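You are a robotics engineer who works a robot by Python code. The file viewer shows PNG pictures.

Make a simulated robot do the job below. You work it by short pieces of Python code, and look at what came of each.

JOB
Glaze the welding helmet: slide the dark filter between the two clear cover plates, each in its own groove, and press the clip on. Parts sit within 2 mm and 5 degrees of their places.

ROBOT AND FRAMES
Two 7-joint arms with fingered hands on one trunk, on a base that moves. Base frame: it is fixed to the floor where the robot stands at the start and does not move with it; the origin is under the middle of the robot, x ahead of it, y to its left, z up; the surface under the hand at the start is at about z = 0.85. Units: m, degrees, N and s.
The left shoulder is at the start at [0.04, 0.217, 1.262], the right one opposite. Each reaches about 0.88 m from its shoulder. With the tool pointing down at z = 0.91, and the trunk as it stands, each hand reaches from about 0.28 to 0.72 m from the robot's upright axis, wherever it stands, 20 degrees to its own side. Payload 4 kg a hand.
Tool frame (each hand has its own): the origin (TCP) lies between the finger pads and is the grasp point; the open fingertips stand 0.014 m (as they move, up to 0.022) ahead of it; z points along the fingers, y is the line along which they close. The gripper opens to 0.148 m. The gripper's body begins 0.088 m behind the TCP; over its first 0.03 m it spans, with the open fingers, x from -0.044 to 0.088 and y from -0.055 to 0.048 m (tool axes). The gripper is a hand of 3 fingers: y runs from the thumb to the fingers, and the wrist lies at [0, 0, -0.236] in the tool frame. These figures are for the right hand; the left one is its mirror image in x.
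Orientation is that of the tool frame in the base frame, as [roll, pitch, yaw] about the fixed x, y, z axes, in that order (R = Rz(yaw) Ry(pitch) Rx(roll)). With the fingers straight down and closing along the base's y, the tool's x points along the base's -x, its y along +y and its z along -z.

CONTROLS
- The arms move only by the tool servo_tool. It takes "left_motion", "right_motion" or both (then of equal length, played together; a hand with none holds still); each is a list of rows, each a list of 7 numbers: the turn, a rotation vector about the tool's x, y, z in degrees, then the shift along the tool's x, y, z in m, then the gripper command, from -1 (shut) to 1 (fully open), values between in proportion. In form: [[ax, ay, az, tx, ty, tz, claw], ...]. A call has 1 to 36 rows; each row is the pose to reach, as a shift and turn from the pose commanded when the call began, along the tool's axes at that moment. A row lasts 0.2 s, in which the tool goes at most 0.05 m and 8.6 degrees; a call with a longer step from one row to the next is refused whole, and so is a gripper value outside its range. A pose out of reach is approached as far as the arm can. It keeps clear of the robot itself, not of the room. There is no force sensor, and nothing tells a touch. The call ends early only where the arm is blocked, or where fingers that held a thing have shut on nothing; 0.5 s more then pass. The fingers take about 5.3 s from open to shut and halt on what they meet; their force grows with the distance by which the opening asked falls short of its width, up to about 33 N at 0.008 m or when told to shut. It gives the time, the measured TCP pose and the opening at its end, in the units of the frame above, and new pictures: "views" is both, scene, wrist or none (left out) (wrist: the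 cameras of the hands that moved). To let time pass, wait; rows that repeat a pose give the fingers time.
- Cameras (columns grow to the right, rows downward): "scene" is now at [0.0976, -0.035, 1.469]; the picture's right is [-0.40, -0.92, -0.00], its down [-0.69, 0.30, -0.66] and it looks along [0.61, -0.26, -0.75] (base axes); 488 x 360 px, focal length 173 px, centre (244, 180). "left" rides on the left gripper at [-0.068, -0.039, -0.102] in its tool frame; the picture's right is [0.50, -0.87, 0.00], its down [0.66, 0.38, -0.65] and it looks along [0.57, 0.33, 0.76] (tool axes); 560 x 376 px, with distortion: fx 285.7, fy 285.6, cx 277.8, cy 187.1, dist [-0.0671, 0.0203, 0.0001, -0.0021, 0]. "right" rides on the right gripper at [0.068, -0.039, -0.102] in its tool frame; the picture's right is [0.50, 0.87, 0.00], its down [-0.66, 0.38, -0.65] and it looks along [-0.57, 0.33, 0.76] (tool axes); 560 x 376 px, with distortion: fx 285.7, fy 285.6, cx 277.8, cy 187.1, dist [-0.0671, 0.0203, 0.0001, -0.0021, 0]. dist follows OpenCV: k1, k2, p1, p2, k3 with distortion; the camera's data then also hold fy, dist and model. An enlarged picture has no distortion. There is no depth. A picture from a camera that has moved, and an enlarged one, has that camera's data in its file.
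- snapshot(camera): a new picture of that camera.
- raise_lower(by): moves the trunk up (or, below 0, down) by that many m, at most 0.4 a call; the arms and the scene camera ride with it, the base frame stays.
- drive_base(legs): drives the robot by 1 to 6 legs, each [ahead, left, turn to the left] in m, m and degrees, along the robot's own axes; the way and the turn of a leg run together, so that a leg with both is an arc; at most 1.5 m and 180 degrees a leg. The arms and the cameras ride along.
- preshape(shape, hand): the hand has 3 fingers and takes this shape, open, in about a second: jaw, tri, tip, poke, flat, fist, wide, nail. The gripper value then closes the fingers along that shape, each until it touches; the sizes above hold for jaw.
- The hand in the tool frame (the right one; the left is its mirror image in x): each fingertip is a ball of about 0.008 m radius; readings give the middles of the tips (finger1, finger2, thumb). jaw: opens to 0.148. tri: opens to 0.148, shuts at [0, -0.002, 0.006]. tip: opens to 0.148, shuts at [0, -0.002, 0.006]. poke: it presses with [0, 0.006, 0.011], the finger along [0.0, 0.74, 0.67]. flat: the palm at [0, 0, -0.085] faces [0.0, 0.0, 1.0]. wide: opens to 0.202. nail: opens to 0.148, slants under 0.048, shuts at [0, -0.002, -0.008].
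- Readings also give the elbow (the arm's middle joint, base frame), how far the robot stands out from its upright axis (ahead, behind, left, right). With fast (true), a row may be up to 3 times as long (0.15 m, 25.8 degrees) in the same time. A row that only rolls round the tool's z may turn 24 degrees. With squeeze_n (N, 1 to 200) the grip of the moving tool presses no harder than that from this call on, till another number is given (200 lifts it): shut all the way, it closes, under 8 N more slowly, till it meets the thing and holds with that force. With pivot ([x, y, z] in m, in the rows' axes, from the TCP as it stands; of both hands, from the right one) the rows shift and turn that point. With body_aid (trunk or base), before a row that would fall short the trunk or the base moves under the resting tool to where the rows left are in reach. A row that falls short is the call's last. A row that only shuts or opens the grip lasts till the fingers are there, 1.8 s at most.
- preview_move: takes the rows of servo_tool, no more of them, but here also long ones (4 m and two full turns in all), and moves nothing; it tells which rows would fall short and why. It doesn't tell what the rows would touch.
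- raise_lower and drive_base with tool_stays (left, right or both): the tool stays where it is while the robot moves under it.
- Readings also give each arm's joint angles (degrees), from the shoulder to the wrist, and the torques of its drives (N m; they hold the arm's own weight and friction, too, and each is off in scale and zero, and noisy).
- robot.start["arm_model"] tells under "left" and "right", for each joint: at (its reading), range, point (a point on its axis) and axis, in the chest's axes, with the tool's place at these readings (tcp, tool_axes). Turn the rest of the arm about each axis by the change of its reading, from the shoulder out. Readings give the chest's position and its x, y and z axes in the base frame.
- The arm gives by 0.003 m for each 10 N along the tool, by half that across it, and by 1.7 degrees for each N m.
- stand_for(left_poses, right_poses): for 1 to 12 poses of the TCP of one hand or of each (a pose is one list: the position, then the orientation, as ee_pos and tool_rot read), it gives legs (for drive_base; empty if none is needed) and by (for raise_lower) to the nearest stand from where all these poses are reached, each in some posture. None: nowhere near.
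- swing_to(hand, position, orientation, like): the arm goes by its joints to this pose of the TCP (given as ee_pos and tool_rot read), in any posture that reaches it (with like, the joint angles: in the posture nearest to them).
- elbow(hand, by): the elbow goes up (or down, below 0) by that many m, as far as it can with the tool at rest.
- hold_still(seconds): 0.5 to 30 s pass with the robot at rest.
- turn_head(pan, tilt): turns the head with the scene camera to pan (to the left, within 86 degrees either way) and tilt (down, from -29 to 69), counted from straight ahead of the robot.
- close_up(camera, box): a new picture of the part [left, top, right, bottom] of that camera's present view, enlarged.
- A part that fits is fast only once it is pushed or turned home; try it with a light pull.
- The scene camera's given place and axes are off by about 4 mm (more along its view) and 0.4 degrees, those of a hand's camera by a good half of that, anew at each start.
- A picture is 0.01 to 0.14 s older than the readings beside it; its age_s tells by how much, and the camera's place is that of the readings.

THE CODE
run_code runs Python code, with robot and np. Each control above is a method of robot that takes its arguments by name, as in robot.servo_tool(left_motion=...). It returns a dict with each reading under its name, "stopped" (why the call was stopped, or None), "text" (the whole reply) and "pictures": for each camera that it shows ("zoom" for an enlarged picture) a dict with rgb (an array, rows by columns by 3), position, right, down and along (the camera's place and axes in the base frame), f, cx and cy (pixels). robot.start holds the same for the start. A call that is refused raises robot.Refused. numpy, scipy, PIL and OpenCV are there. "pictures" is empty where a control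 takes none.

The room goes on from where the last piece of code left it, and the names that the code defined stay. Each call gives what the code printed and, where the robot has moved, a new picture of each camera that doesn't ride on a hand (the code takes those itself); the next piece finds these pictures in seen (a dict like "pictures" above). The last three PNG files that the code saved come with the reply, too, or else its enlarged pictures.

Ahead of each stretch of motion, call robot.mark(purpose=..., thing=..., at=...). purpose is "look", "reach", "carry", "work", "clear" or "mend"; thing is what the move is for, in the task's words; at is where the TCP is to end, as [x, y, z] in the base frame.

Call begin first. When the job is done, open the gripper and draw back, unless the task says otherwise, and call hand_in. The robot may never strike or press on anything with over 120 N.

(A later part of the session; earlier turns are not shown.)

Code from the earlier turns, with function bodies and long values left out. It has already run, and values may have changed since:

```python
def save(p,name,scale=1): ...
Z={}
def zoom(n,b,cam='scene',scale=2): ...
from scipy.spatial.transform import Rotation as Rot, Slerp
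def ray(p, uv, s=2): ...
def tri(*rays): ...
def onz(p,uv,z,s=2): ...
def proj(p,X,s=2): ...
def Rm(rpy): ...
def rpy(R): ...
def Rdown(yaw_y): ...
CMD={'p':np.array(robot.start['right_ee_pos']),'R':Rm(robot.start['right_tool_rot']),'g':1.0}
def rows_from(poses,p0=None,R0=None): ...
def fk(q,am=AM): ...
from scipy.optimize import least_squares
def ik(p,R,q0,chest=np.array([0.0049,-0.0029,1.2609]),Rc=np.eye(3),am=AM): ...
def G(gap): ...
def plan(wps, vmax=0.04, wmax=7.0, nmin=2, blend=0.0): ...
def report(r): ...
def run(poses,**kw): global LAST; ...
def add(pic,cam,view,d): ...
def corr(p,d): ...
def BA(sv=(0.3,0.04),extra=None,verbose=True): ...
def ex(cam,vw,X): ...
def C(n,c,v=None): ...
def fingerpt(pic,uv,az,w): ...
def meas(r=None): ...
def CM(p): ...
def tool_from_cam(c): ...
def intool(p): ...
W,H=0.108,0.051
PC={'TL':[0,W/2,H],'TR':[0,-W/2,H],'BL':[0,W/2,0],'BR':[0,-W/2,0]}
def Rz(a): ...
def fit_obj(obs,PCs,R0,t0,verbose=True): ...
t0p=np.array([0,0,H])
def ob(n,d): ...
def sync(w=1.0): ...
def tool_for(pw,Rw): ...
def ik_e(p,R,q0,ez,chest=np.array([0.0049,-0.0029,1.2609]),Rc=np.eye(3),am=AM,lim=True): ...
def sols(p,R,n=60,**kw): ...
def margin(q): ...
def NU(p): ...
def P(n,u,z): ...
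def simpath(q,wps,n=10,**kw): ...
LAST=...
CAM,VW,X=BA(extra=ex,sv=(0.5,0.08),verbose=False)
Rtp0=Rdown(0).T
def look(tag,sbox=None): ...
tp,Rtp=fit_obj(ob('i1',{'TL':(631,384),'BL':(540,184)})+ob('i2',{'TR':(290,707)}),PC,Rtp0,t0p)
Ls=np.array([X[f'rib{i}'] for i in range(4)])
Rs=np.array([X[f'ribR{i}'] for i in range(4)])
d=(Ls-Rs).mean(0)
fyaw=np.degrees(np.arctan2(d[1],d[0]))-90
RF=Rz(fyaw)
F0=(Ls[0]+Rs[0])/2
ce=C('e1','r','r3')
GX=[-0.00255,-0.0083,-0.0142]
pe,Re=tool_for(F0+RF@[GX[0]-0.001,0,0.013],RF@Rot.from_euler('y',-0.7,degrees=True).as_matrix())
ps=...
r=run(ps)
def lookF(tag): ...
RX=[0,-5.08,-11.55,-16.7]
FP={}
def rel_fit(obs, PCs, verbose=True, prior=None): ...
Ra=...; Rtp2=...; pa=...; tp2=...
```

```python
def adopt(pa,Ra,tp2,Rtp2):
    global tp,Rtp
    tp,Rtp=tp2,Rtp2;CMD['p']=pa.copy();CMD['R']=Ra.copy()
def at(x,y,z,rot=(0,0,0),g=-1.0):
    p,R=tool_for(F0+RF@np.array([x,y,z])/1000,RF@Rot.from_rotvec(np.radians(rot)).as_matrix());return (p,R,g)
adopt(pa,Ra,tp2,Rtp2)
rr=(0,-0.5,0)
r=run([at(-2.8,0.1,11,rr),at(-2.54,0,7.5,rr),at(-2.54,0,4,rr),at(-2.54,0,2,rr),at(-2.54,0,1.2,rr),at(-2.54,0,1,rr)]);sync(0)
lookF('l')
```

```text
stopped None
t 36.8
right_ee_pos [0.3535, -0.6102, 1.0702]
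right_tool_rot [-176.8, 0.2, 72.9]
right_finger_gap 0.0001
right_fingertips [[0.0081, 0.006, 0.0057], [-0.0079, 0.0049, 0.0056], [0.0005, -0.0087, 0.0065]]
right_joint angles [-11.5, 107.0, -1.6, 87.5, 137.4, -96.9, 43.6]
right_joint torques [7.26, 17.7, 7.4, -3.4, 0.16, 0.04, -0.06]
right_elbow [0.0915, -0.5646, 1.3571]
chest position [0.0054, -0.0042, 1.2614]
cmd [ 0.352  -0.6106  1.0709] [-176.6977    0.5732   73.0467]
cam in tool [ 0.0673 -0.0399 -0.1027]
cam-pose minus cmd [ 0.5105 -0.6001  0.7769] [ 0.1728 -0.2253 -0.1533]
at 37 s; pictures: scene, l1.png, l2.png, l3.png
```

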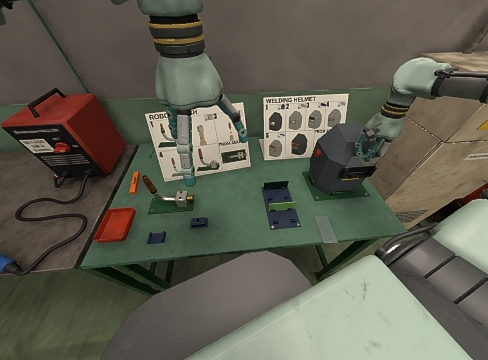

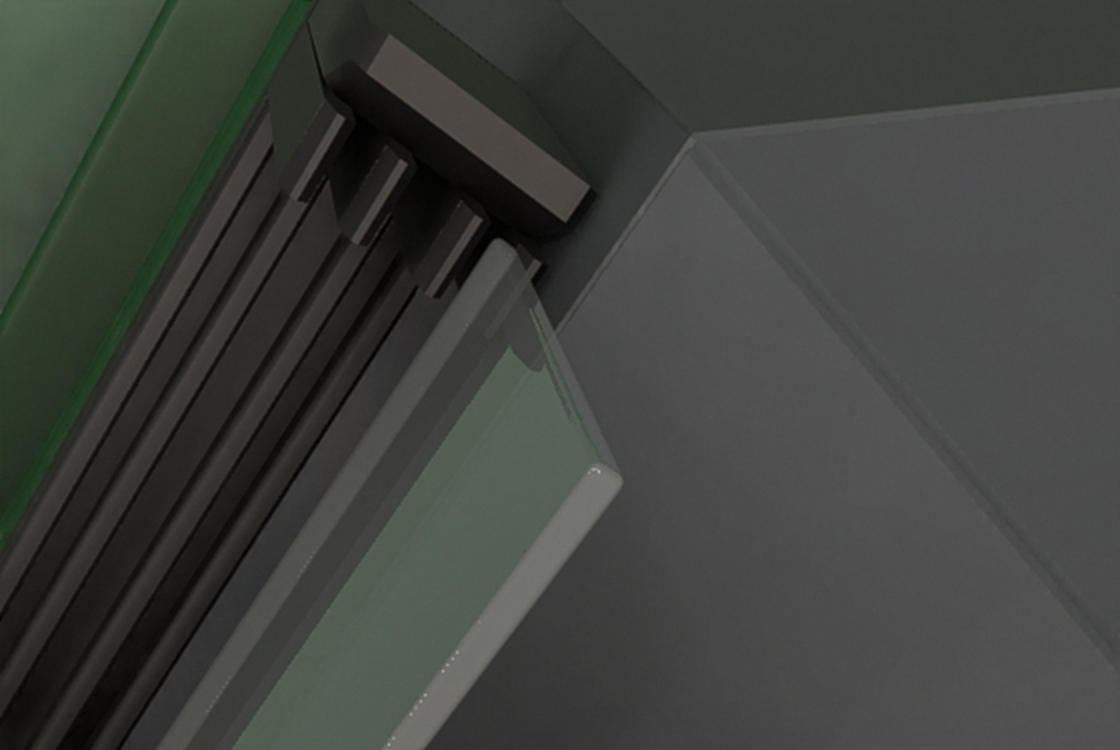

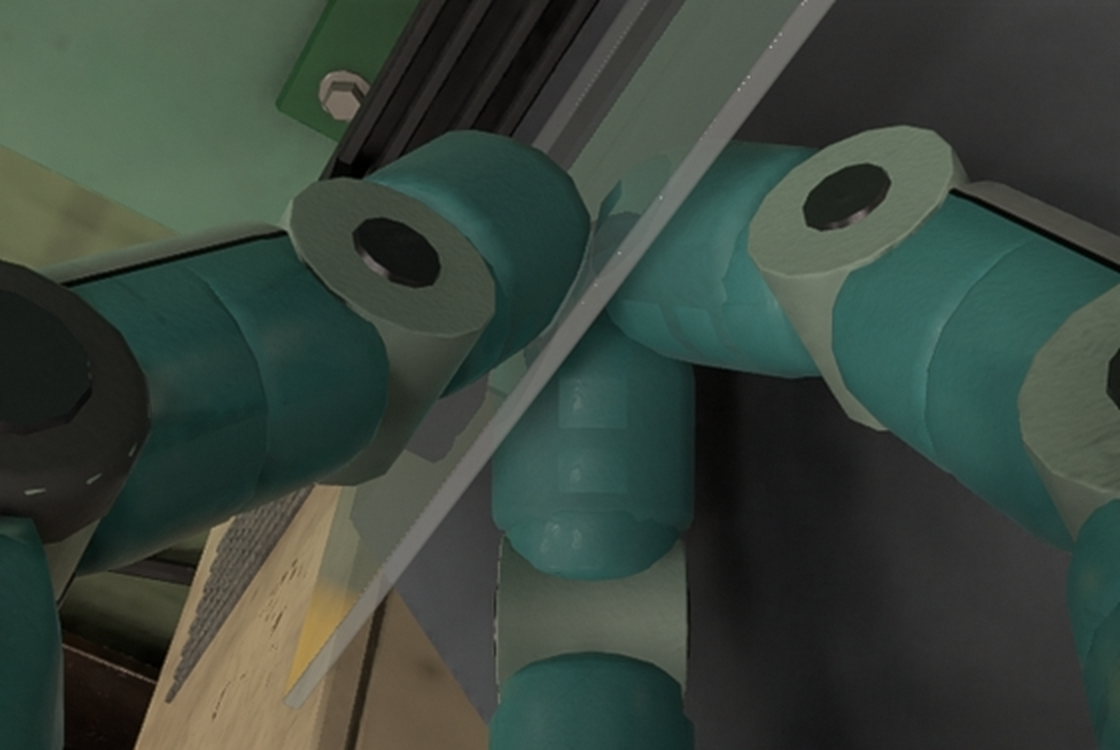

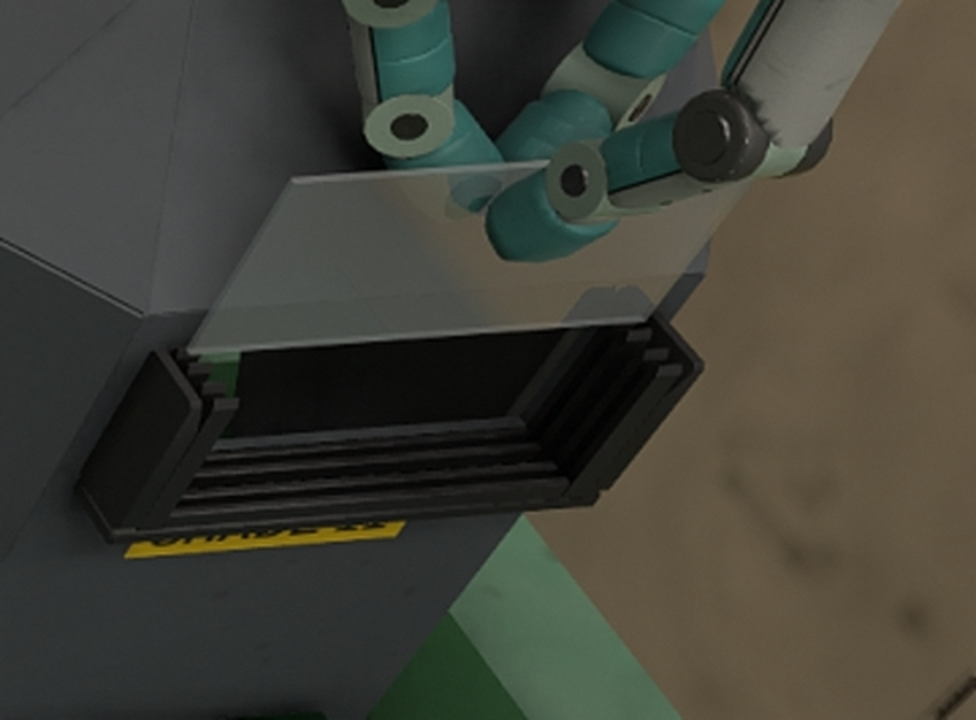

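```python
x,pa,Ra,tp2,Rtp2=rel_fit({'l1':('r',dict(Lfo=(389,35),Lfi=(366,73),Lbo=(590,188),Lbi=(566,222),L3o=(341,117),L3i=(294,198),L2o=(403,163),L2i=(354,243),L1o=(479,219),L1i=(429,296),L0o=(539,263),Lh=(692,138),BL=(507,243),TL=(610,470))),
'l2':('r',dict(TR=(290,706))),
'l3':('s',dict(TL=(293,179),BL=(187,355),BR=(648,319),L3=(226,402),L2=(214,385),L1=(198,366),R1=(639,334),R2=(656,353),R3=(669,369),Lh=(144,315),Rh=(705,275)))},PC)
print(pa-CMD['p'],rpy(Ra))
def FC(p): return RF.T@(p-F0)*1000
def slope_d(p):
    q=FC(p);return (q[2]-10.25)*0.616-(q[0]-1.2)*0.788
for t in LAST['right_fingertips'][:2]: print('tip',FC(pa+Ra@t),slope_d(pa+Ra@t))
pt,Rt=pa,Ra
cc=corr(Z['l2'],CAM['r']+x[6:12]);cs=corr(Z['l3'],CAM['s']+x[12:])
for cam_,uv in ((cc,(846,196)),(cs,(408,126))):
    rz=fingerpt(cam_,uv,30,0.010);t=np.array([rz[0]*.866,rz[0]*.5,rz[1]])/1000;print(rz,FC(pa+Ra@t),slope_d(pa+Ra@t))
save(LAST['pictures']['right'],'w.png',2)
```

```text
from readings [-1.73 -0.21  1.78  0.23 -0.66 -0.15]
fit [-3.32  0.45  2.13 -0.11 -0.44 -0.17] sd [0.15 0.12 0.21 0.12 0.2  0.12]
res [-0.5  0.7  0.1 -0.  -1.8 -0.6 -1.2 -0.7  0.2  0.4  0.3 -0.5  0.5  0.4  1.1 -0.9  0.7  0.6  1.3 -0.4 -0.   0.2 -0.3  0.1 -0.8  0.4  0.6 -0.4 -0.3
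  0.8 -0.   0.8  0.5 -1.3 -1.   0.9 -1.  -0.2 -0.6  0.5  1.1 -0.7 -0.6 -1.5 -0.5 -0.7  0.4 -0.7  0.1  2.1  1.7  0.8 -0.3 -0.8 -0.8 -0.8 -0.7 -0.9
  0.2  0.5  0.5  0.1  0.1 -0.7]
[-0.0005  0.0007  0.0011] [-176.7748    0.5291   72.9326]
tip [ 4.0761  7.977  45.3597] 19.36121605842262
tip [ 3.2427 -8.0364 45.6692] 20.208573567669756
[ 26.7743 -11.3554] [12.1632 23.3493 61.8324] 23.135787846148176
[27.2081 -8.6075] [12.2195 23.7005 59.0734] 21.391849252163155
at 37 s; pictures: w.png
```

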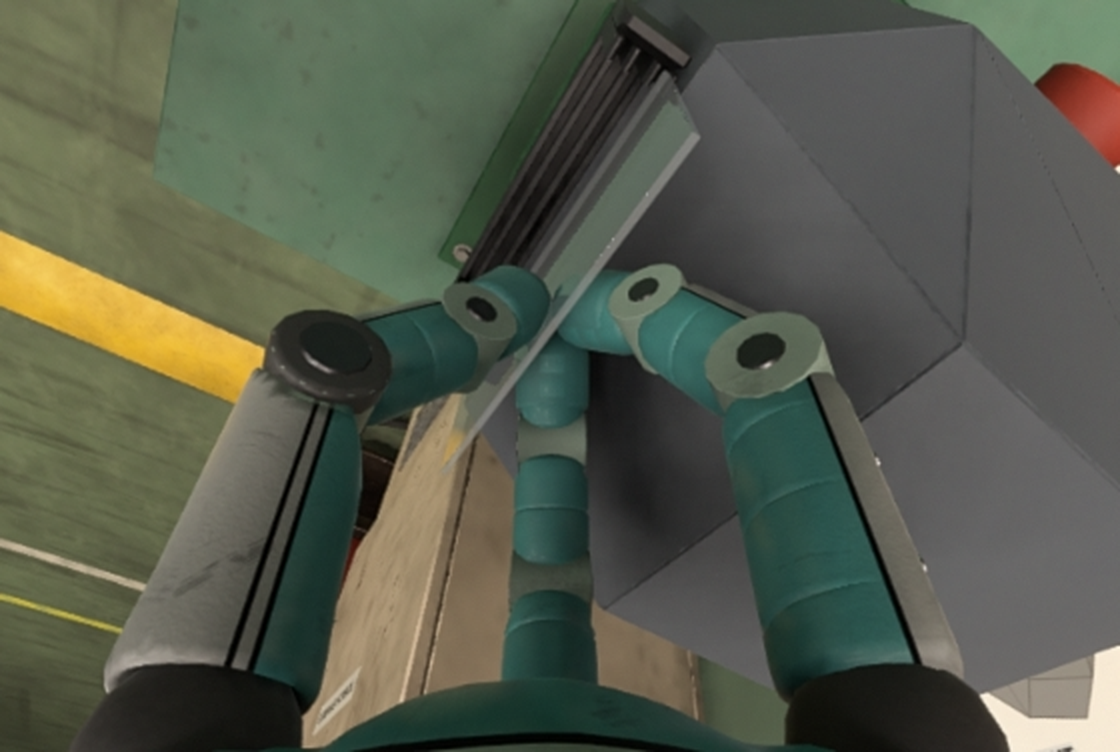

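```python
tp,Rtp=tp2,Rtp2
CMD['p']=CMD['p']+0.7*(pa-CMD['p'])
robot.mark(purpose='work',thing='clear cover plate',at=list(map(float,at(-2.54,0,-9.5,rr)[0])))
r=run([at(-2.54,0,z,rr) for z in (1.2,0.2,-1,-2.5,-4.5,-6.5,-8.5,-9.5)]);sync(0)
lookF('m')
```

```text
stopped None
t 38.7
right_ee_pos [0.3544, -0.6092, 1.0594]
right_tool_rot [-177.2, 0.4, 73.4]
right_finger_gap 0.0001
right_fingertips [[0.0075, 0.0057, 0.0065], [-0.0079, 0.0049, 0.0056], [0.0005, -0.0087, 0.0065]]
right_joint angles [-12.7, 106.0, -1.0, 87.9, 135.5, -95.4, 43.0]
right_joint torques [7.2, 16.6, 6.65, -3.47, -0.15, 0.08, -0.07]
right_elbow [0.0922, -0.57, 1.3527]
chest position [0.0054, -0.0039, 1.2614]
cmd [ 0.352  -0.6107  1.0604] [-176.8352    0.4221   73.1035]
cam in tool [ 0.0662 -0.0388 -0.1025]
cam-pose minus cmd [ 2.0479 -0.4973 -0.0377] [-0.0005 -0.3093  0.2967]
at 39 s; pictures: scene, m1.png, m2.png, m3.png
```

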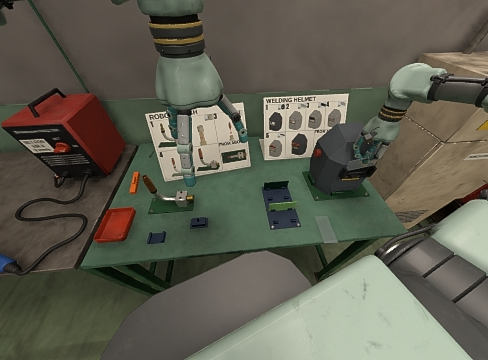

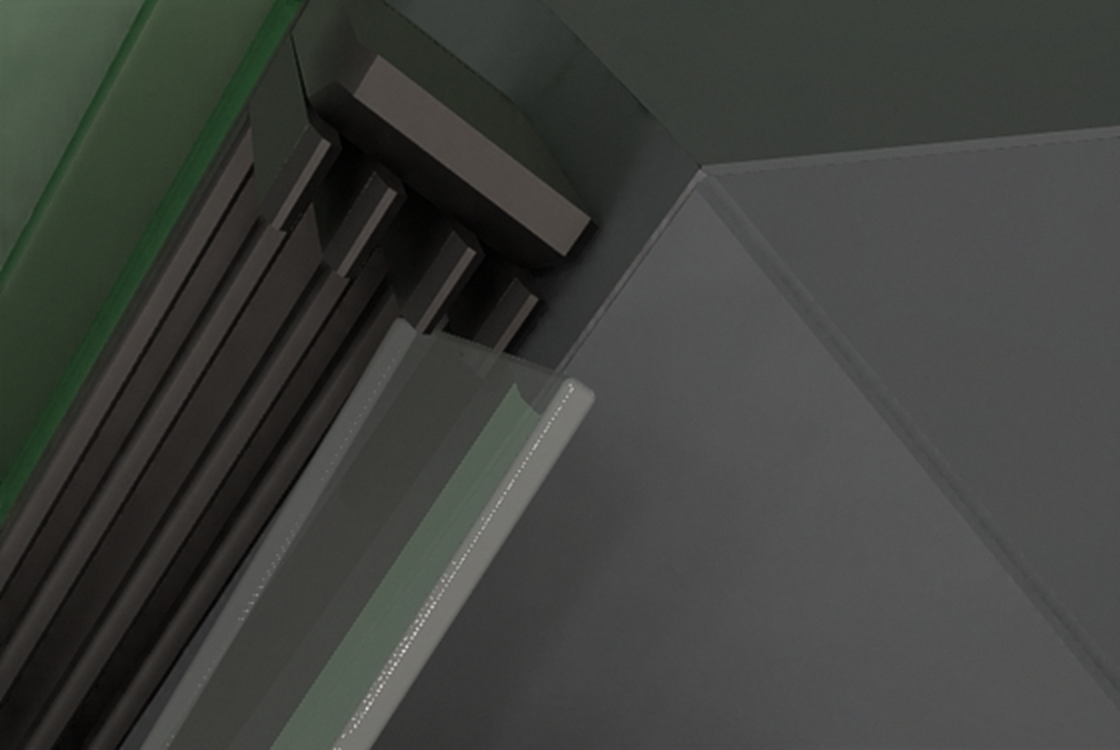

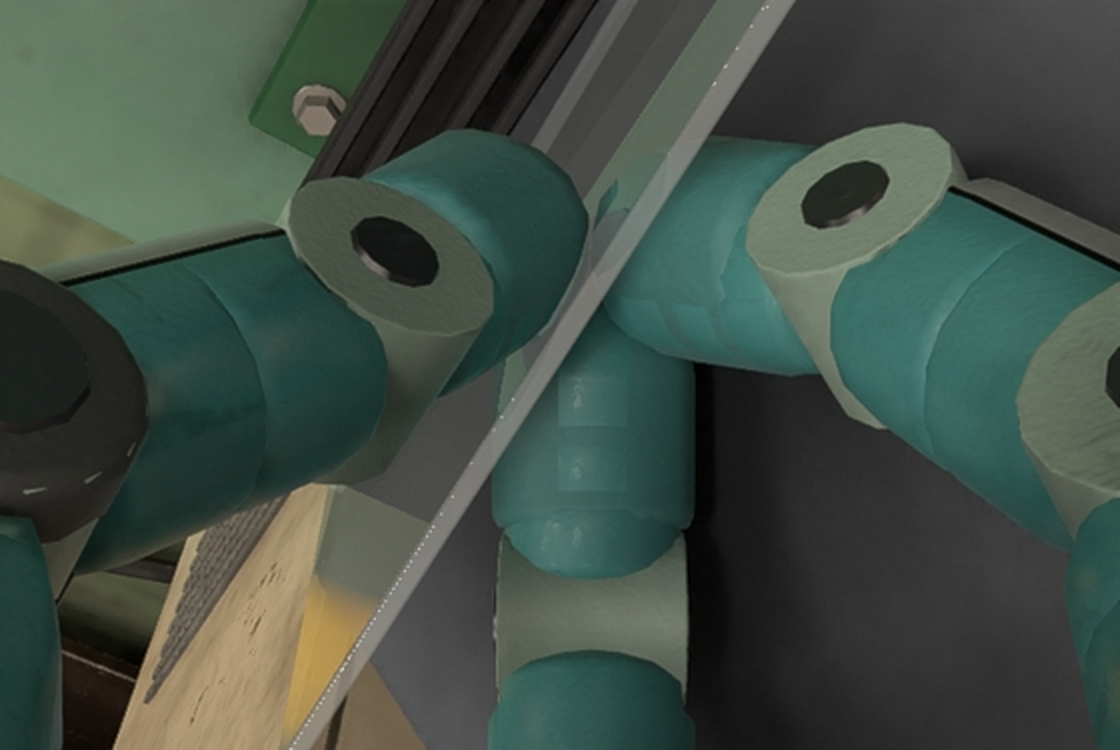

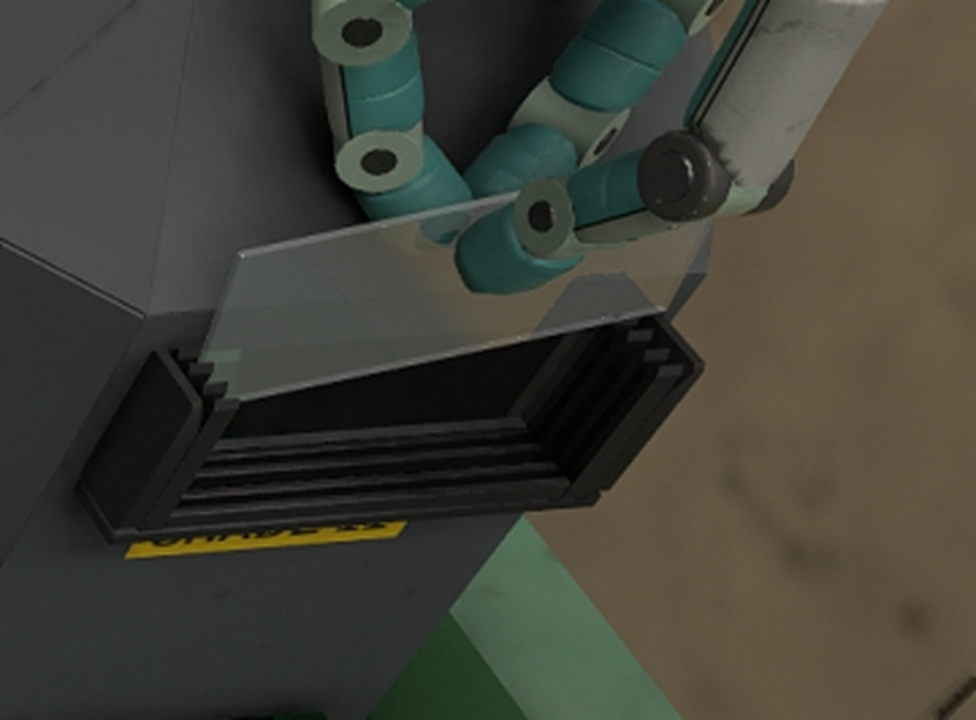

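```python
zoom('m4',[170,150,290,260],'right')
zoom('m5',[358,158,382,176],'scene')
zoom('m6',[200,90,290,150],'right')
x,pa,Ra,tp2,Rtp2=rel_fit({'m1':('r',dict(Lfo=(379,54),Lfi=(354,95),Lbo=(591,219),Lbi=(565,256),L3o=(326,143),L3i=(276,228),L2o=(393,192),L2i=(342,276),L1o=(473,251),L1i=(419,333),L0o=(535,298),Lh=(701,170),BL=(406,322),TL=(581,386))),
'm3':('s',dict(TL=(239,254),BR=(665,310),L2=(214,385),L1=(198,366),R1=(639,334),R2=(656,353),R3=(669,369),Lh=(144,315),Rh=(705,275)))},PC)
print(pa-CMD['p'],rpy(Ra))
for k,v in PC.items(): print(k,FC(pa+Ra@(tp2+Rtp2@v)),'if unmoved',FC(pa+Ra@(tp+Rtp@v)))
```

```text
from readings [-0.19  0.23 -9.55  0.1  -0.79  0.3 ]
fit [ -1.66  -6.75  -8.14 -10.96  -0.47   1.07] sd [0.17 0.12 0.25 0.13 0.25 0.16]
res [-1.2  1.1 -0.5  0.  -1.5 -0.2 -0.9 -0.8  0.1 -0.1 -0.1 -0.7 -0.   0.2 -0.3 -1.   0.7  1.1  1.4 -0.4  0.8  0.7  0.8 -0.  -0.   0.   0.6 -0.   0.9
  0.7 -0.   0.  -0.9  0.3  0.8 -1.  -1.  -1.4 -0.9 -0.6 -0.  -0.7 -0.2  1.8  1.4  0.9 -0.2 -0.7 -0.5  0.1 -0.3 -0.7  0.5  0.6  0.5 -0.  -0.1 -1. ]
[ 0.0013  0.0006 -0.0001] [-177.0385    0.3723   73.4497]
TL [-3.1357 55.9488 31.6548] if unmoved [-2.283  54.9901 41.4205]
TR [ -1.2098 -50.0623  52.1956] if unmoved [ -1.6276 -53.0079  41.3192]
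BL [ -2.626   46.2569 -18.4132] if unmoved [-1.6583 55.0417 -9.5756]
BR [ -0.7001 -59.7543   2.1276] if unmoved [ -1.0028 -52.9562  -9.6769]
at 39 s; pictures: m4.png, m5.png, m6.png
```

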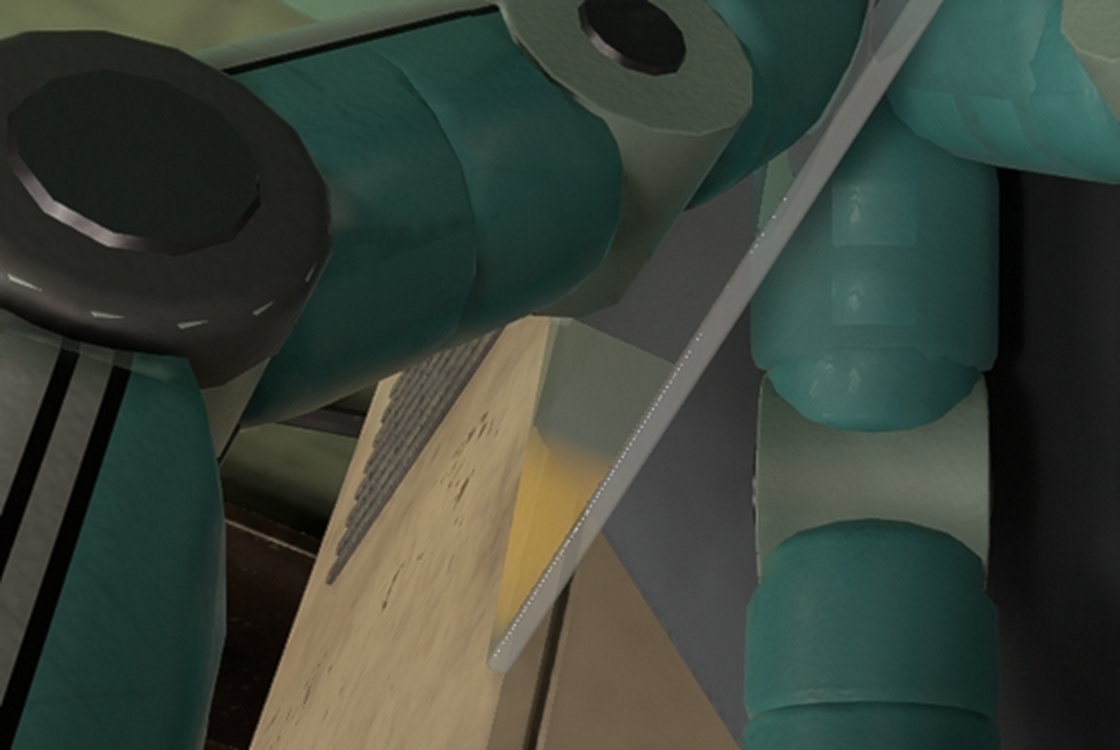

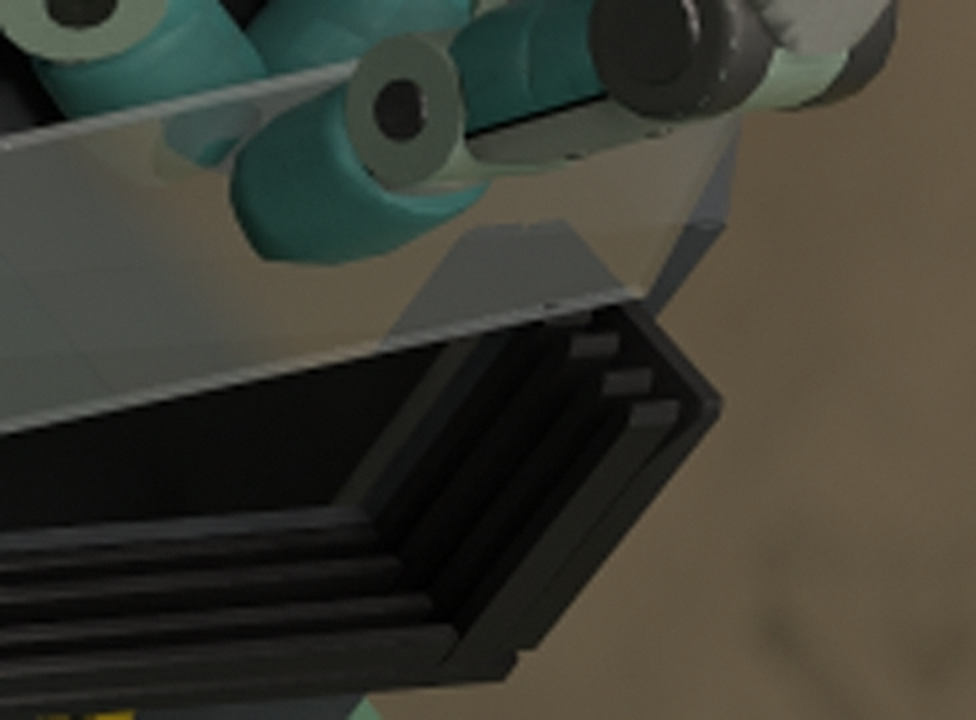

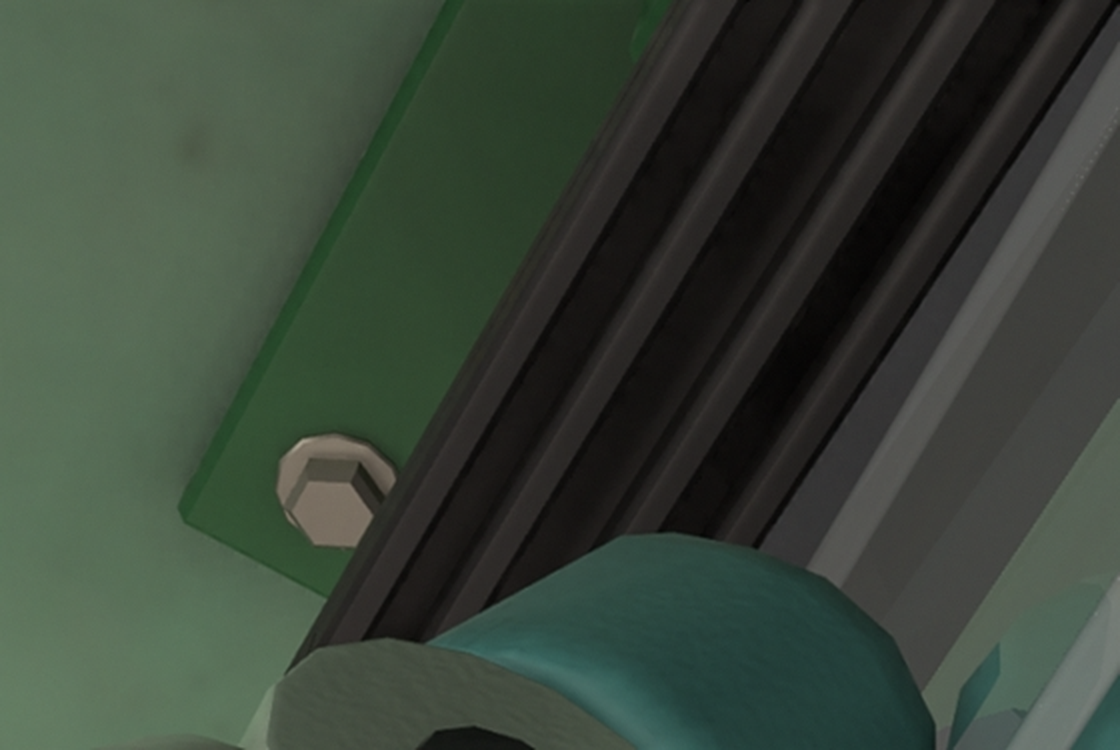

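```python
SF=dict(L3=(226,402),L2=(214,385),L1=(198,366),R1=(639,334),R2=(656,353),R3=(669,369),Lh=(144,315),Rh=(705,275))
x,pa,Ra,tp2,Rtp2=rel_fit({'m1':('r',dict(Lfo=(379,54),Lfi=(354,95),Lbo=(591,219),Lbi=(565,256),L3o=(326,143),L3i=(276,228),L2o=(393,192),L2i=(342,276),L1o=(473,251),L1i=(419,333),L0o=(535,298),Lh=(701,170),BL=(406,322),TL=(581,386))),
'm4':('r',dict(TR=(496,669))),
'm3':('s',dict(TL=(239,254),BR=(665,310),**SF))},PC)
for k,v in PC.items(): print(k,FC(pa+Ra@(tp2+Rtp2@v)))
print(RF.T@(pa-CMD['p'])*1000,'top mid in tool',tp2+Rtp2@[0,0,H])
tp,Rtp=tp2,Rtp2
CMD['p']=CMD['p']+0.7*(pa-CMD['p']);CMD['R']=Rot.from_rotvec(0.5*Rot.from_matrix(Ra@CMD['R'].T).as_rotvec()).as_matrix()@CMD['R']
a=x[:6].copy();b=np.array([-2.6,0,1.5,0,-0.5,0])
ps=[at(a[0],a[1],a[2]+2,a[3:])]
for s in np.linspace(0.125,1,8):
    v=a+(b-a)*s;ps.append(at(v[0],v[1],v[2]+2.5-1.0*s,v[3:]))
ps+= [at(b[0],b[1],2.2,b[3:]),at(*b[:3],b[3:]),at(b[0],b[1],1.3,b[3:])]
robot.mark(purpose='mend',thing='clear cover plate',at=list(map(float,ps[-1][0])))
r=run(ps);sync(0)
def lookF(tag):
    zoom(tag+'1',[270,10,390,110],'right')
    zoom(tag+'2',[170,120,370,254],'right')
    zoom(tag+'3',[334,146,394,190],'scene')
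lookF('n')
```

```text
from readings [-0.19  0.23 -9.55  0.1  -0.79  0.3 ]
fit [ -1.67  -6.77  -8.28 -10.97  -0.51   0.96] sd [0.16 0.12 0.22 0.13 0.22 0.11]
res [-1.   1.3 -0.2  0.2 -1.8 -0.1 -1.2 -0.9  0.4 -0.1  0.2 -0.9  0.1  0.2 -0.1 -1.2  0.6  0.9  1.4 -0.8  0.5  0.6  0.2  0.3  0.4 -0.   0.4 -0.1  0.1
  0.7  0.7  1.   0.1  0.7 -1.1 -0.4 -0.6  0.3  1.1 -0.9 -0.9 -1.5 -0.8 -0.7  0.  -0.8  0.1  1.8  1.4  0.8 -0.3 -0.5 -0.9 -0.2 -0.1 -1.1  0.3  0.6
  0.4  0.   0.1 -0.8]
TL [-3.052  55.9348 31.5156]
TR [ -1.3483 -50.0783  52.0663]
BL [ -2.5208  46.2378 -18.5513]
BR [ -0.8171 -59.7752   1.9995]
[0.9845 1.1068 0.5658] top mid in tool [ 0.0026 -0.0025 -0.0013]
stopped None
t 41.1
right_ee_pos [0.354, -0.6115, 1.0705]
right_tool_rot [-177.6, -10.8, 72.4]
right_finger_gap 0.0001
right_fingertips [[0.0067, 0.0047, 0.0056], [-0.0072, 0.0054, 0.0066], [0.0005, -0.0087, 0.0065]]
right_joint angles [-7.7, 102.2, -1.9, 79.5, 146.0, -101.1, 36.5]
right_joint torques [6.88, 18.42, 7.54, -2.68, 0.18, 0.19, -0.07]
right_elbow [0.0803, -0.5742, 1.3331]
chest position [0.0053, -0.0043, 1.2614]
cmd [ 0.3516 -0.6122  1.071 ] [-177.2337  -10.5534   72.6195]
cam in tool [ 0.0655 -0.0387 -0.1024]
cam-pose minus cmd [ 1.8998 -2.1332 -0.1009] [ 0.1756 -0.399  -0.2439]
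at 41 s; pictures: scene, n1.png, n2.png, n3.png
```

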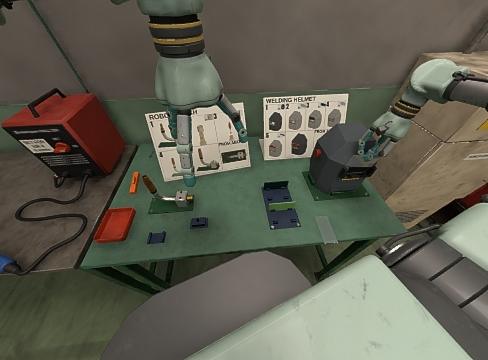

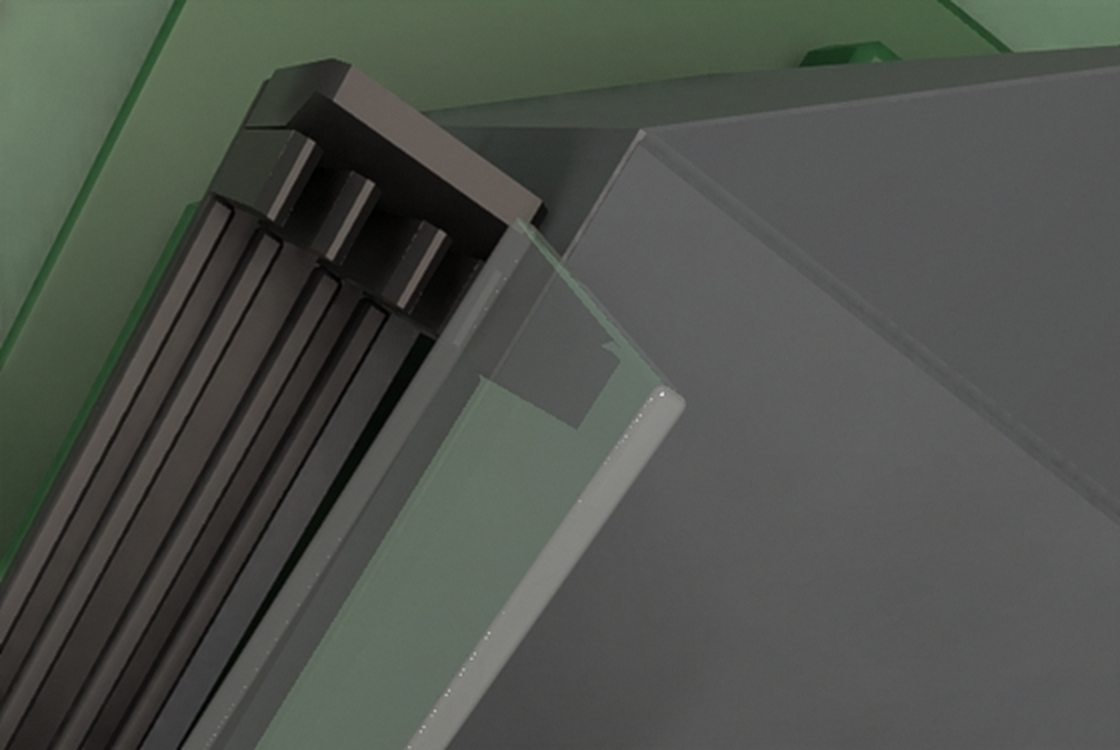

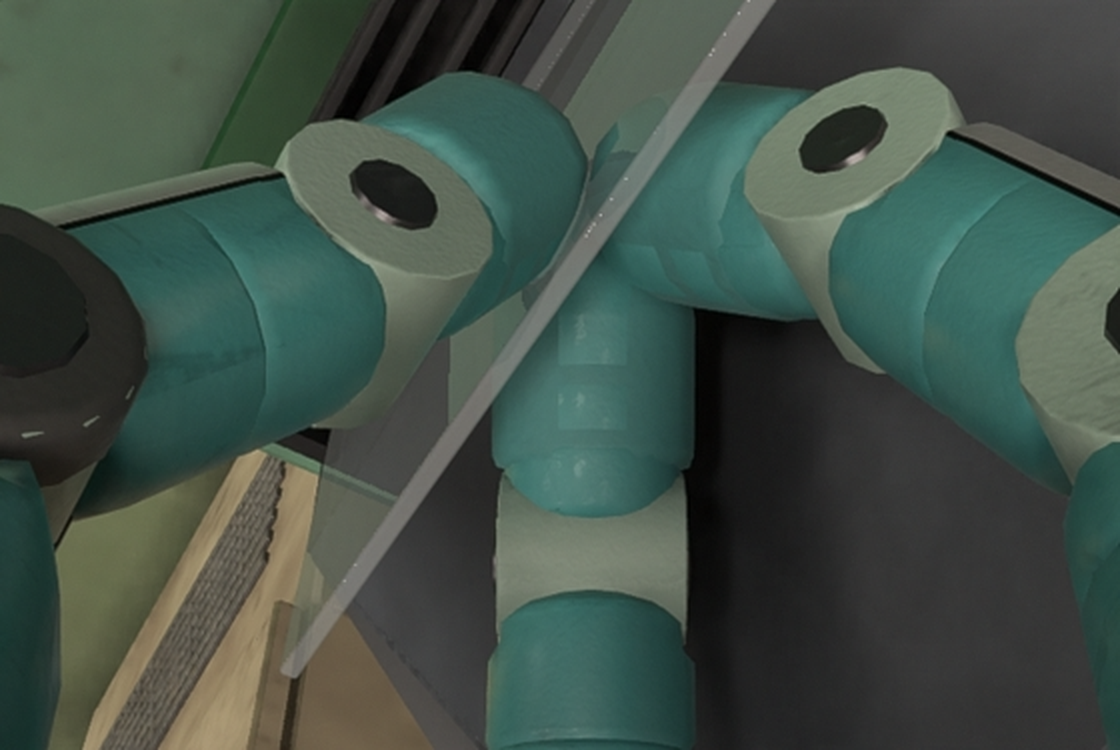

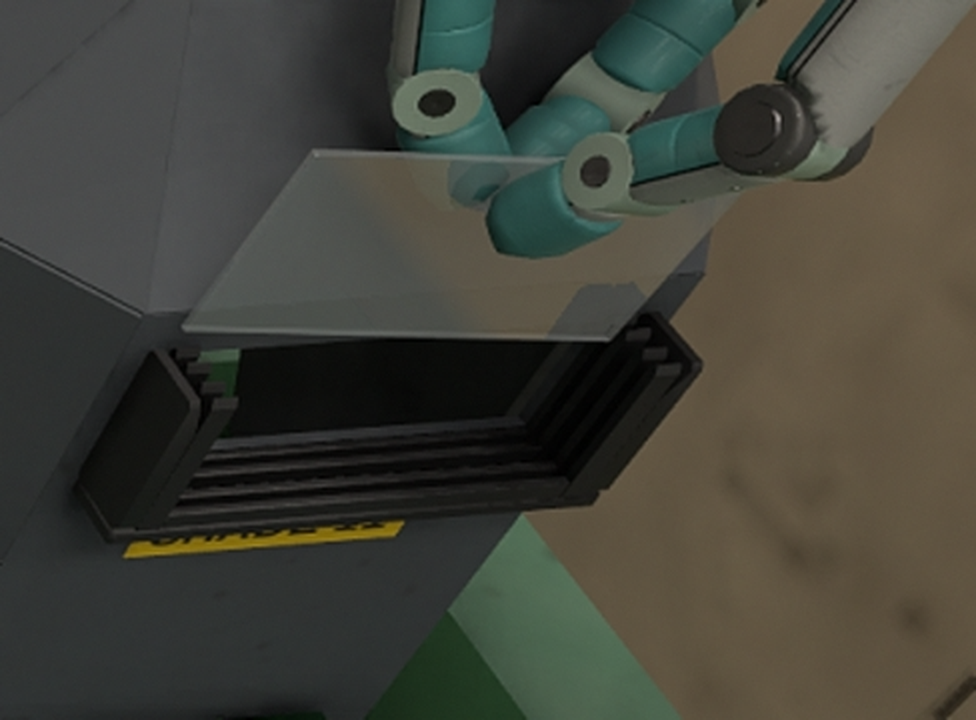

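```python
zoom('n4',[358,160,382,178],'scene')
x,pa,Ra,tp2,Rtp2=rel_fit({'n1':('r',dict(Lfo=(352,65),Lfi=(330,99),Lbo=(542,204),L3o=(318,145),L3i=(273,219),L2o=(372,183),L2i=(329,260),L1o=(443,233),L1i=(401,308),L0o=(499,272),L0i=(457,345),Lh=(643,134),BL=(526,221),TL=(673,393))),
'n2':('r',dict(TR=(288,675))),
'n3':('s',dict(TL=(314,151),BL=(182,329),BR=(609,340),**SF))},PC)
for k,v in PC.items(): print(k,FC(pa+Ra@(tp2+Rtp2@v)))
print(RF.T@(pa-CMD['p'])*1000,'top mid in tool',tp2+Rtp2@[0,0,H],Rot.from_matrix(Rtp0.T@Rtp2).as_rotvec(degrees=True))
```

```text
from readings [ 0.15 -1.19  1.2   0.29 -0.83 -0.25]
fit [-2.14  4.16  1.71  7.03  0.27 -0.17] sd [0.15 0.11 0.19 0.12 0.2  0.12]
res [-0.3  1.1  1.5  1.1 -1.4 -0.8 -3.  -1.  -0.7 -0.7 -0.3  0.8  0.7 -1.1  0.6  1.3  0.9 -0.5  0.5  1.3  0.6 -0.1 -0.6 -1.3  0.9  0.4  0.5 -0.3  0.3
  0.1  1.1  0.2  0.6  1.3  0.1  0.4 -1.3 -0.5 -0.8  0.3  0.9 -1.  -0.9 -1.6 -0.8 -0.8  0.  -0.8 -0.2  1.8  1.4  0.7 -0.6 -0.6 -0.7 -0.6 -0.3 -1.6
  0.2  0.6  0.2  0.1 -0.1 -1. ]
TL [-1.7354 51.514  58.9365]
TR [ -2.0825 -55.6733  45.7173]
BL [-1.9615 57.7571  8.3206]
BR [ -2.3086 -49.4303  -4.8986]
[ 0.9699 -0.947   0.4098] top mid in tool [ 0.0014 -0.0023 -0.0011] [-3.6208 -2.3614 -0.8571]
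at 41 s; pictures: n4.png
```

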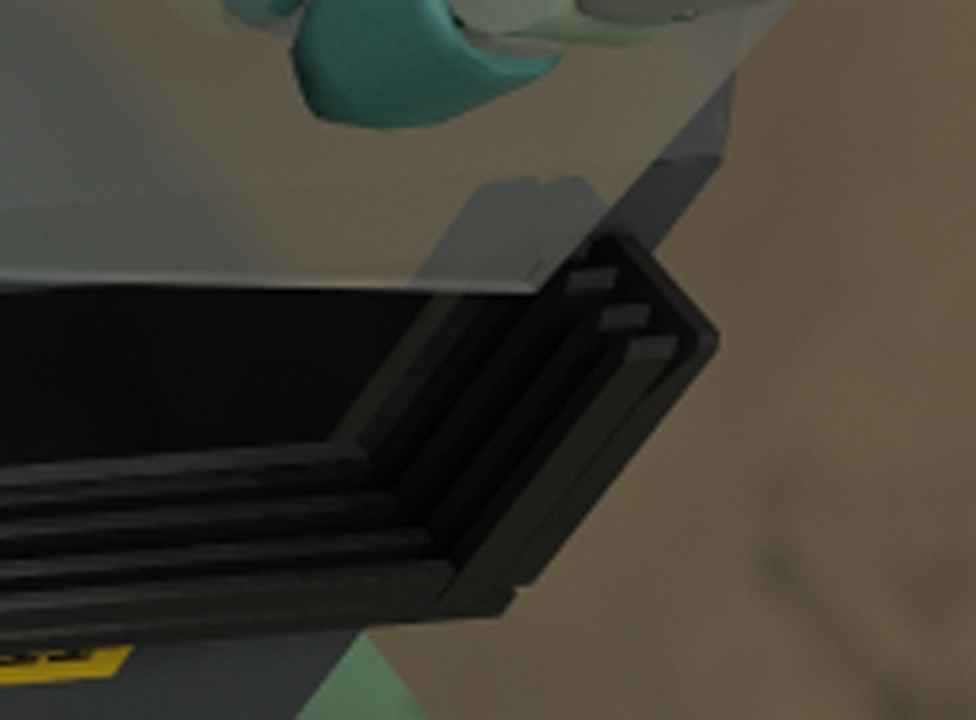

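```python
def adopt(w=0.7):
    global tp,Rtp
    tp,Rtp=tp2,Rtp2
    CMD['p']=CMD['p']+w*(pa-CMD['p']);CMD['R']=Rot.from_rotvec(0.5*Rot.from_matrix(Ra@CMD['R'].T).as_rotvec()).as_matrix()@CMD['R']
def lin(a,b,n,g=-1.0): 
    a=np.array(a,float);b=np.array(b,float)
    return [at(*(a+(b-a)*s)[:3],(a+(b-a)*s)[3:],g) for s in np.linspace(1/n,1,n)]
adopt()
b=[-2.6,0.9,-1.6,3.0,-0.2,-0.1]
r=run(lin(x[:6],b,5)+lin(b,b,1));sync(0)
lookF('o')
```

```text
stopped None
t 42.4
right_ee_pos [0.3535, -0.6134, 1.0676]
right_tool_rot [-178.0, -7.0, 72.5]
right_finger_gap 0.0001
right_fingertips [[0.0067, 0.0047, 0.0056], [-0.0072, 0.0054, 0.0066], [0.0005, -0.0087, 0.0065]]
right_joint angles [-6.3, 102.9, -3.7, 82.9, 141.7, -99.1, 39.0]
right_joint torques [7.67, 17.99, 7.12, -2.69, 0.12, 0.2, 0.01]
right_elbow [0.0775, -0.571, 1.3371]
chest position [0.0054, -0.0042, 1.2614]
cmd [ 0.3515 -0.6129  1.0685] [-177.9025   -6.6344   72.7094]
cam in tool [ 0.067  -0.0397 -0.1021]
cam-pose minus cmd [ 1.157  -1.6572 -0.3619] [ 0.2979 -0.2383 -0.1868]
at 42 s; pictures: scene, o1.png, o2.png, o3.png
```

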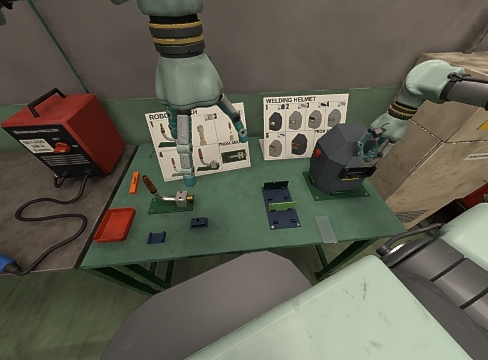

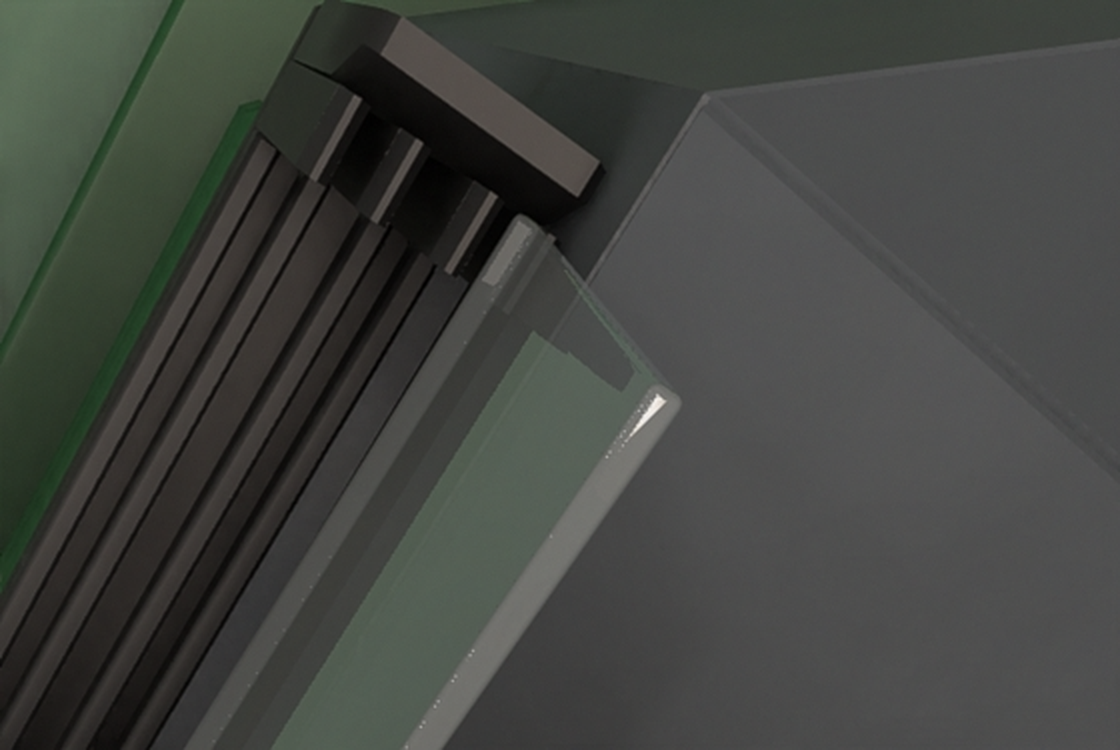

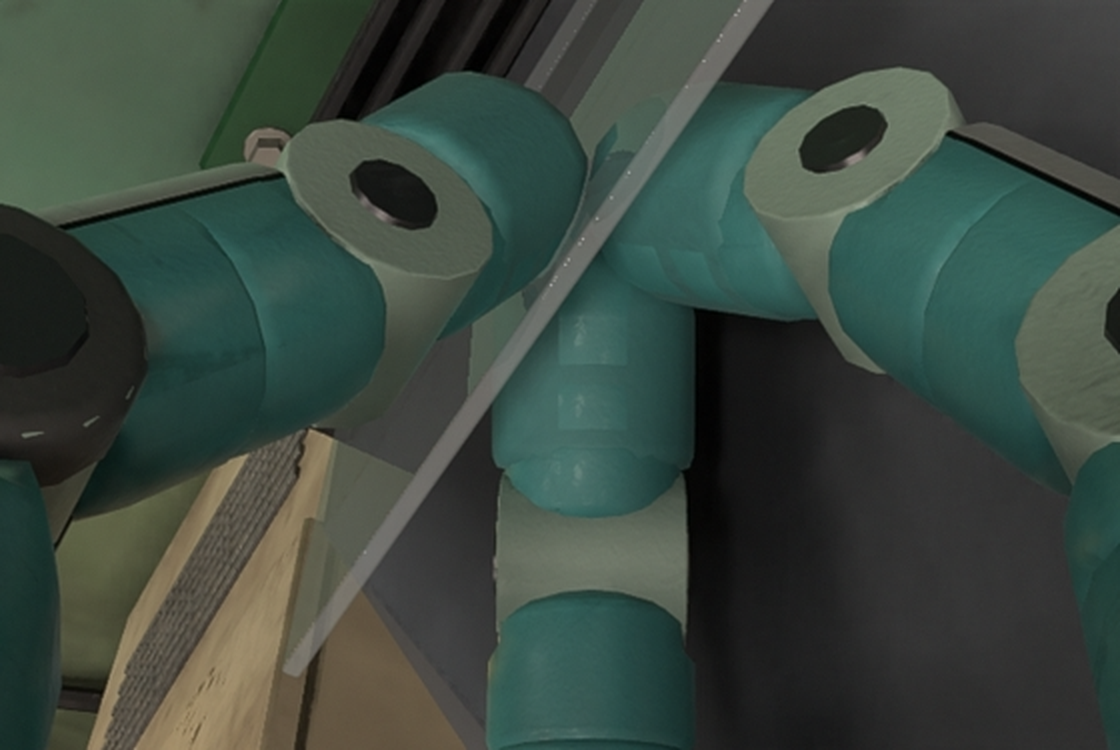

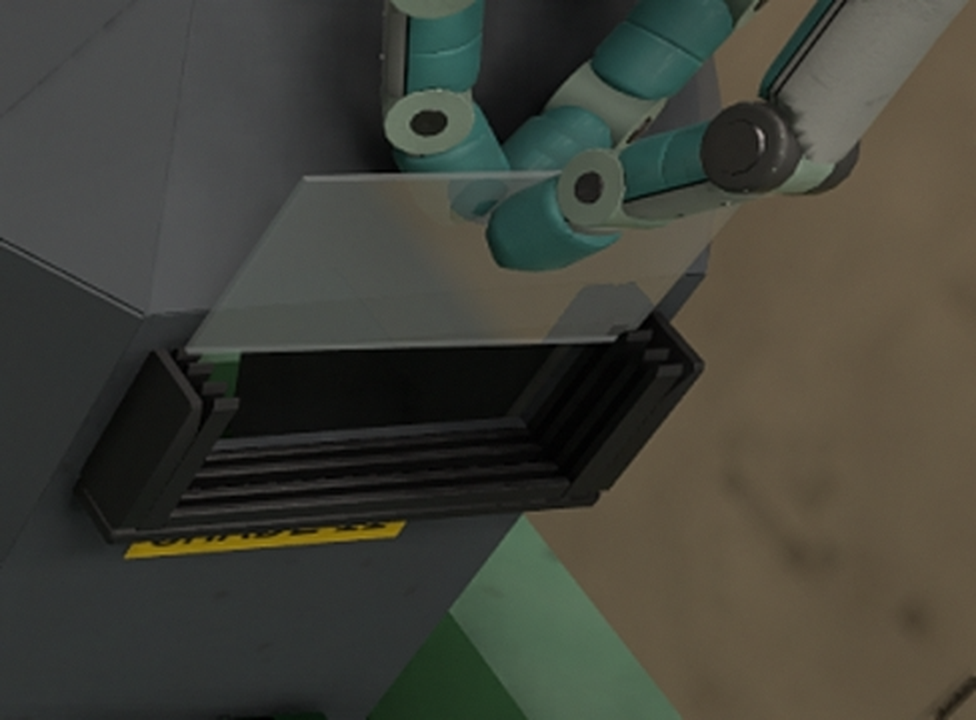

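```python
def show():
    for k,v in PC.items(): print(k,FC(pa+Ra@(tp2+Rtp2@v)))
    print('err',RF.T@(pa-CMD['p'])*1000,'top mid in tool',tp2+Rtp2@[0,0,H],Rot.from_matrix(Rtp0.T@Rtp2).as_rotvec(degrees=True))
x,pa,Ra,tp2,Rtp2=rel_fit({'o1':('r',dict(Lfo=(403,16),Lfi=(381,53),Lbo=(601,162),Lbi=(577,198),L3o=(361,99),L3i=(315,179),L2o=(421,141),L2i=(375,222),L1o=(494,195),L1i=(449,273),L0o=(553,237),L0i=(507,312),Lh=(706,96),BL=(528,218),TL=(669,391))),
'o2':('r',dict(TR=(290,674))),
'o3':('s',dict(TL=(304,177),BL=(186,352),**SF))},PC)
show()
```

```text
from readings [-0.86 -0.   -1.94  3.36 -0.34 -0.28]
fit [-2.69  0.67 -1.4   3.51 -0.33  0.04] sd [0.21 0.12 0.28 0.18 0.21 0.18]
res [-0.8  1.1  0.2  0.6 -2.  -0.  -0.4 -1.2 -1.3 -0.2 -0.1 -0.8 -0.4  0.9  0.5 -1.   1.   0.9  1.  -0.5  0.5  0.6  0.7 -0.1  0.1 -0.4  0.2  0.1  0.7
 -0.  -0.1  0.2  1.2  0.8 -0.3  0.6 -1.2 -0.4 -0.7  0.3  1.  -0.9 -0.9 -1.5 -0.7 -0.7  0.1 -0.8 -0.   1.9  1.5  0.8 -0.7 -0.6 -0.8 -0.1 -0.5 -1.3
  0.2  0.7  0.2  0.2 -0.  -0.9]
TL [-3.0304 51.4433 52.8134]
TR [ -2.932  -56.3538  46.1979]
BL [-2.7358 54.5675  1.9101]
BR [ -2.6374 -53.2296  -4.7055]
err [-0.1151 -0.6589  0.1085] top mid in tool [ 0.0014 -0.0024 -0.0012] [-3.3592 -2.487  -0.6332]
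at 42 s; pictures: none, as the robot has not moved
```

```python
adopt(0.5)
b=[-2.6,0.2,-5.0,0.5,-0.4,0];c=[-2.6,0,-10,0,-0.4,0]
robot.mark(purpose='work',thing='clear cover plate',at=list(map(float,at(*c[:3],c[3:])[0])))
r=run(lin(x[:6],b,5)+lin(b,c,3));sync(0)
lookF('p')
```

```text
stopped None
t 44.3
right_ee_pos [0.3527, -0.6106, 1.0587]
right_tool_rot [-177.8, -3.5, 72.4]
right_finger_gap 0.0001
right_fingertips [[0.0067, 0.0047, 0.0056], [-0.0072, 0.0054, 0.0066], [0.0005, -0.0087, 0.0065]]
right_joint angles [-8.3, 103.9, -3.5, 86.0, 138.0, -96.6, 41.4]
right_joint torques [8.04, 17.67, 7.07, -2.76, 0.05, 0.09, -0.05]
right_elbow [0.0813, -0.5739, 1.342]
chest position [0.0054, -0.0042, 1.2614]
cmd [ 0.352  -0.6112  1.0602] [-177.9295   -3.3678   72.589 ]
cam in tool [ 0.068  -0.0398 -0.1035]
cam-pose minus cmd [-0.1095  0.4292  0.5321] [ 0.1803  0.1976 -0.1387]
at 44 s; pictures: scene, p1.png, p2.png, p3.png
```

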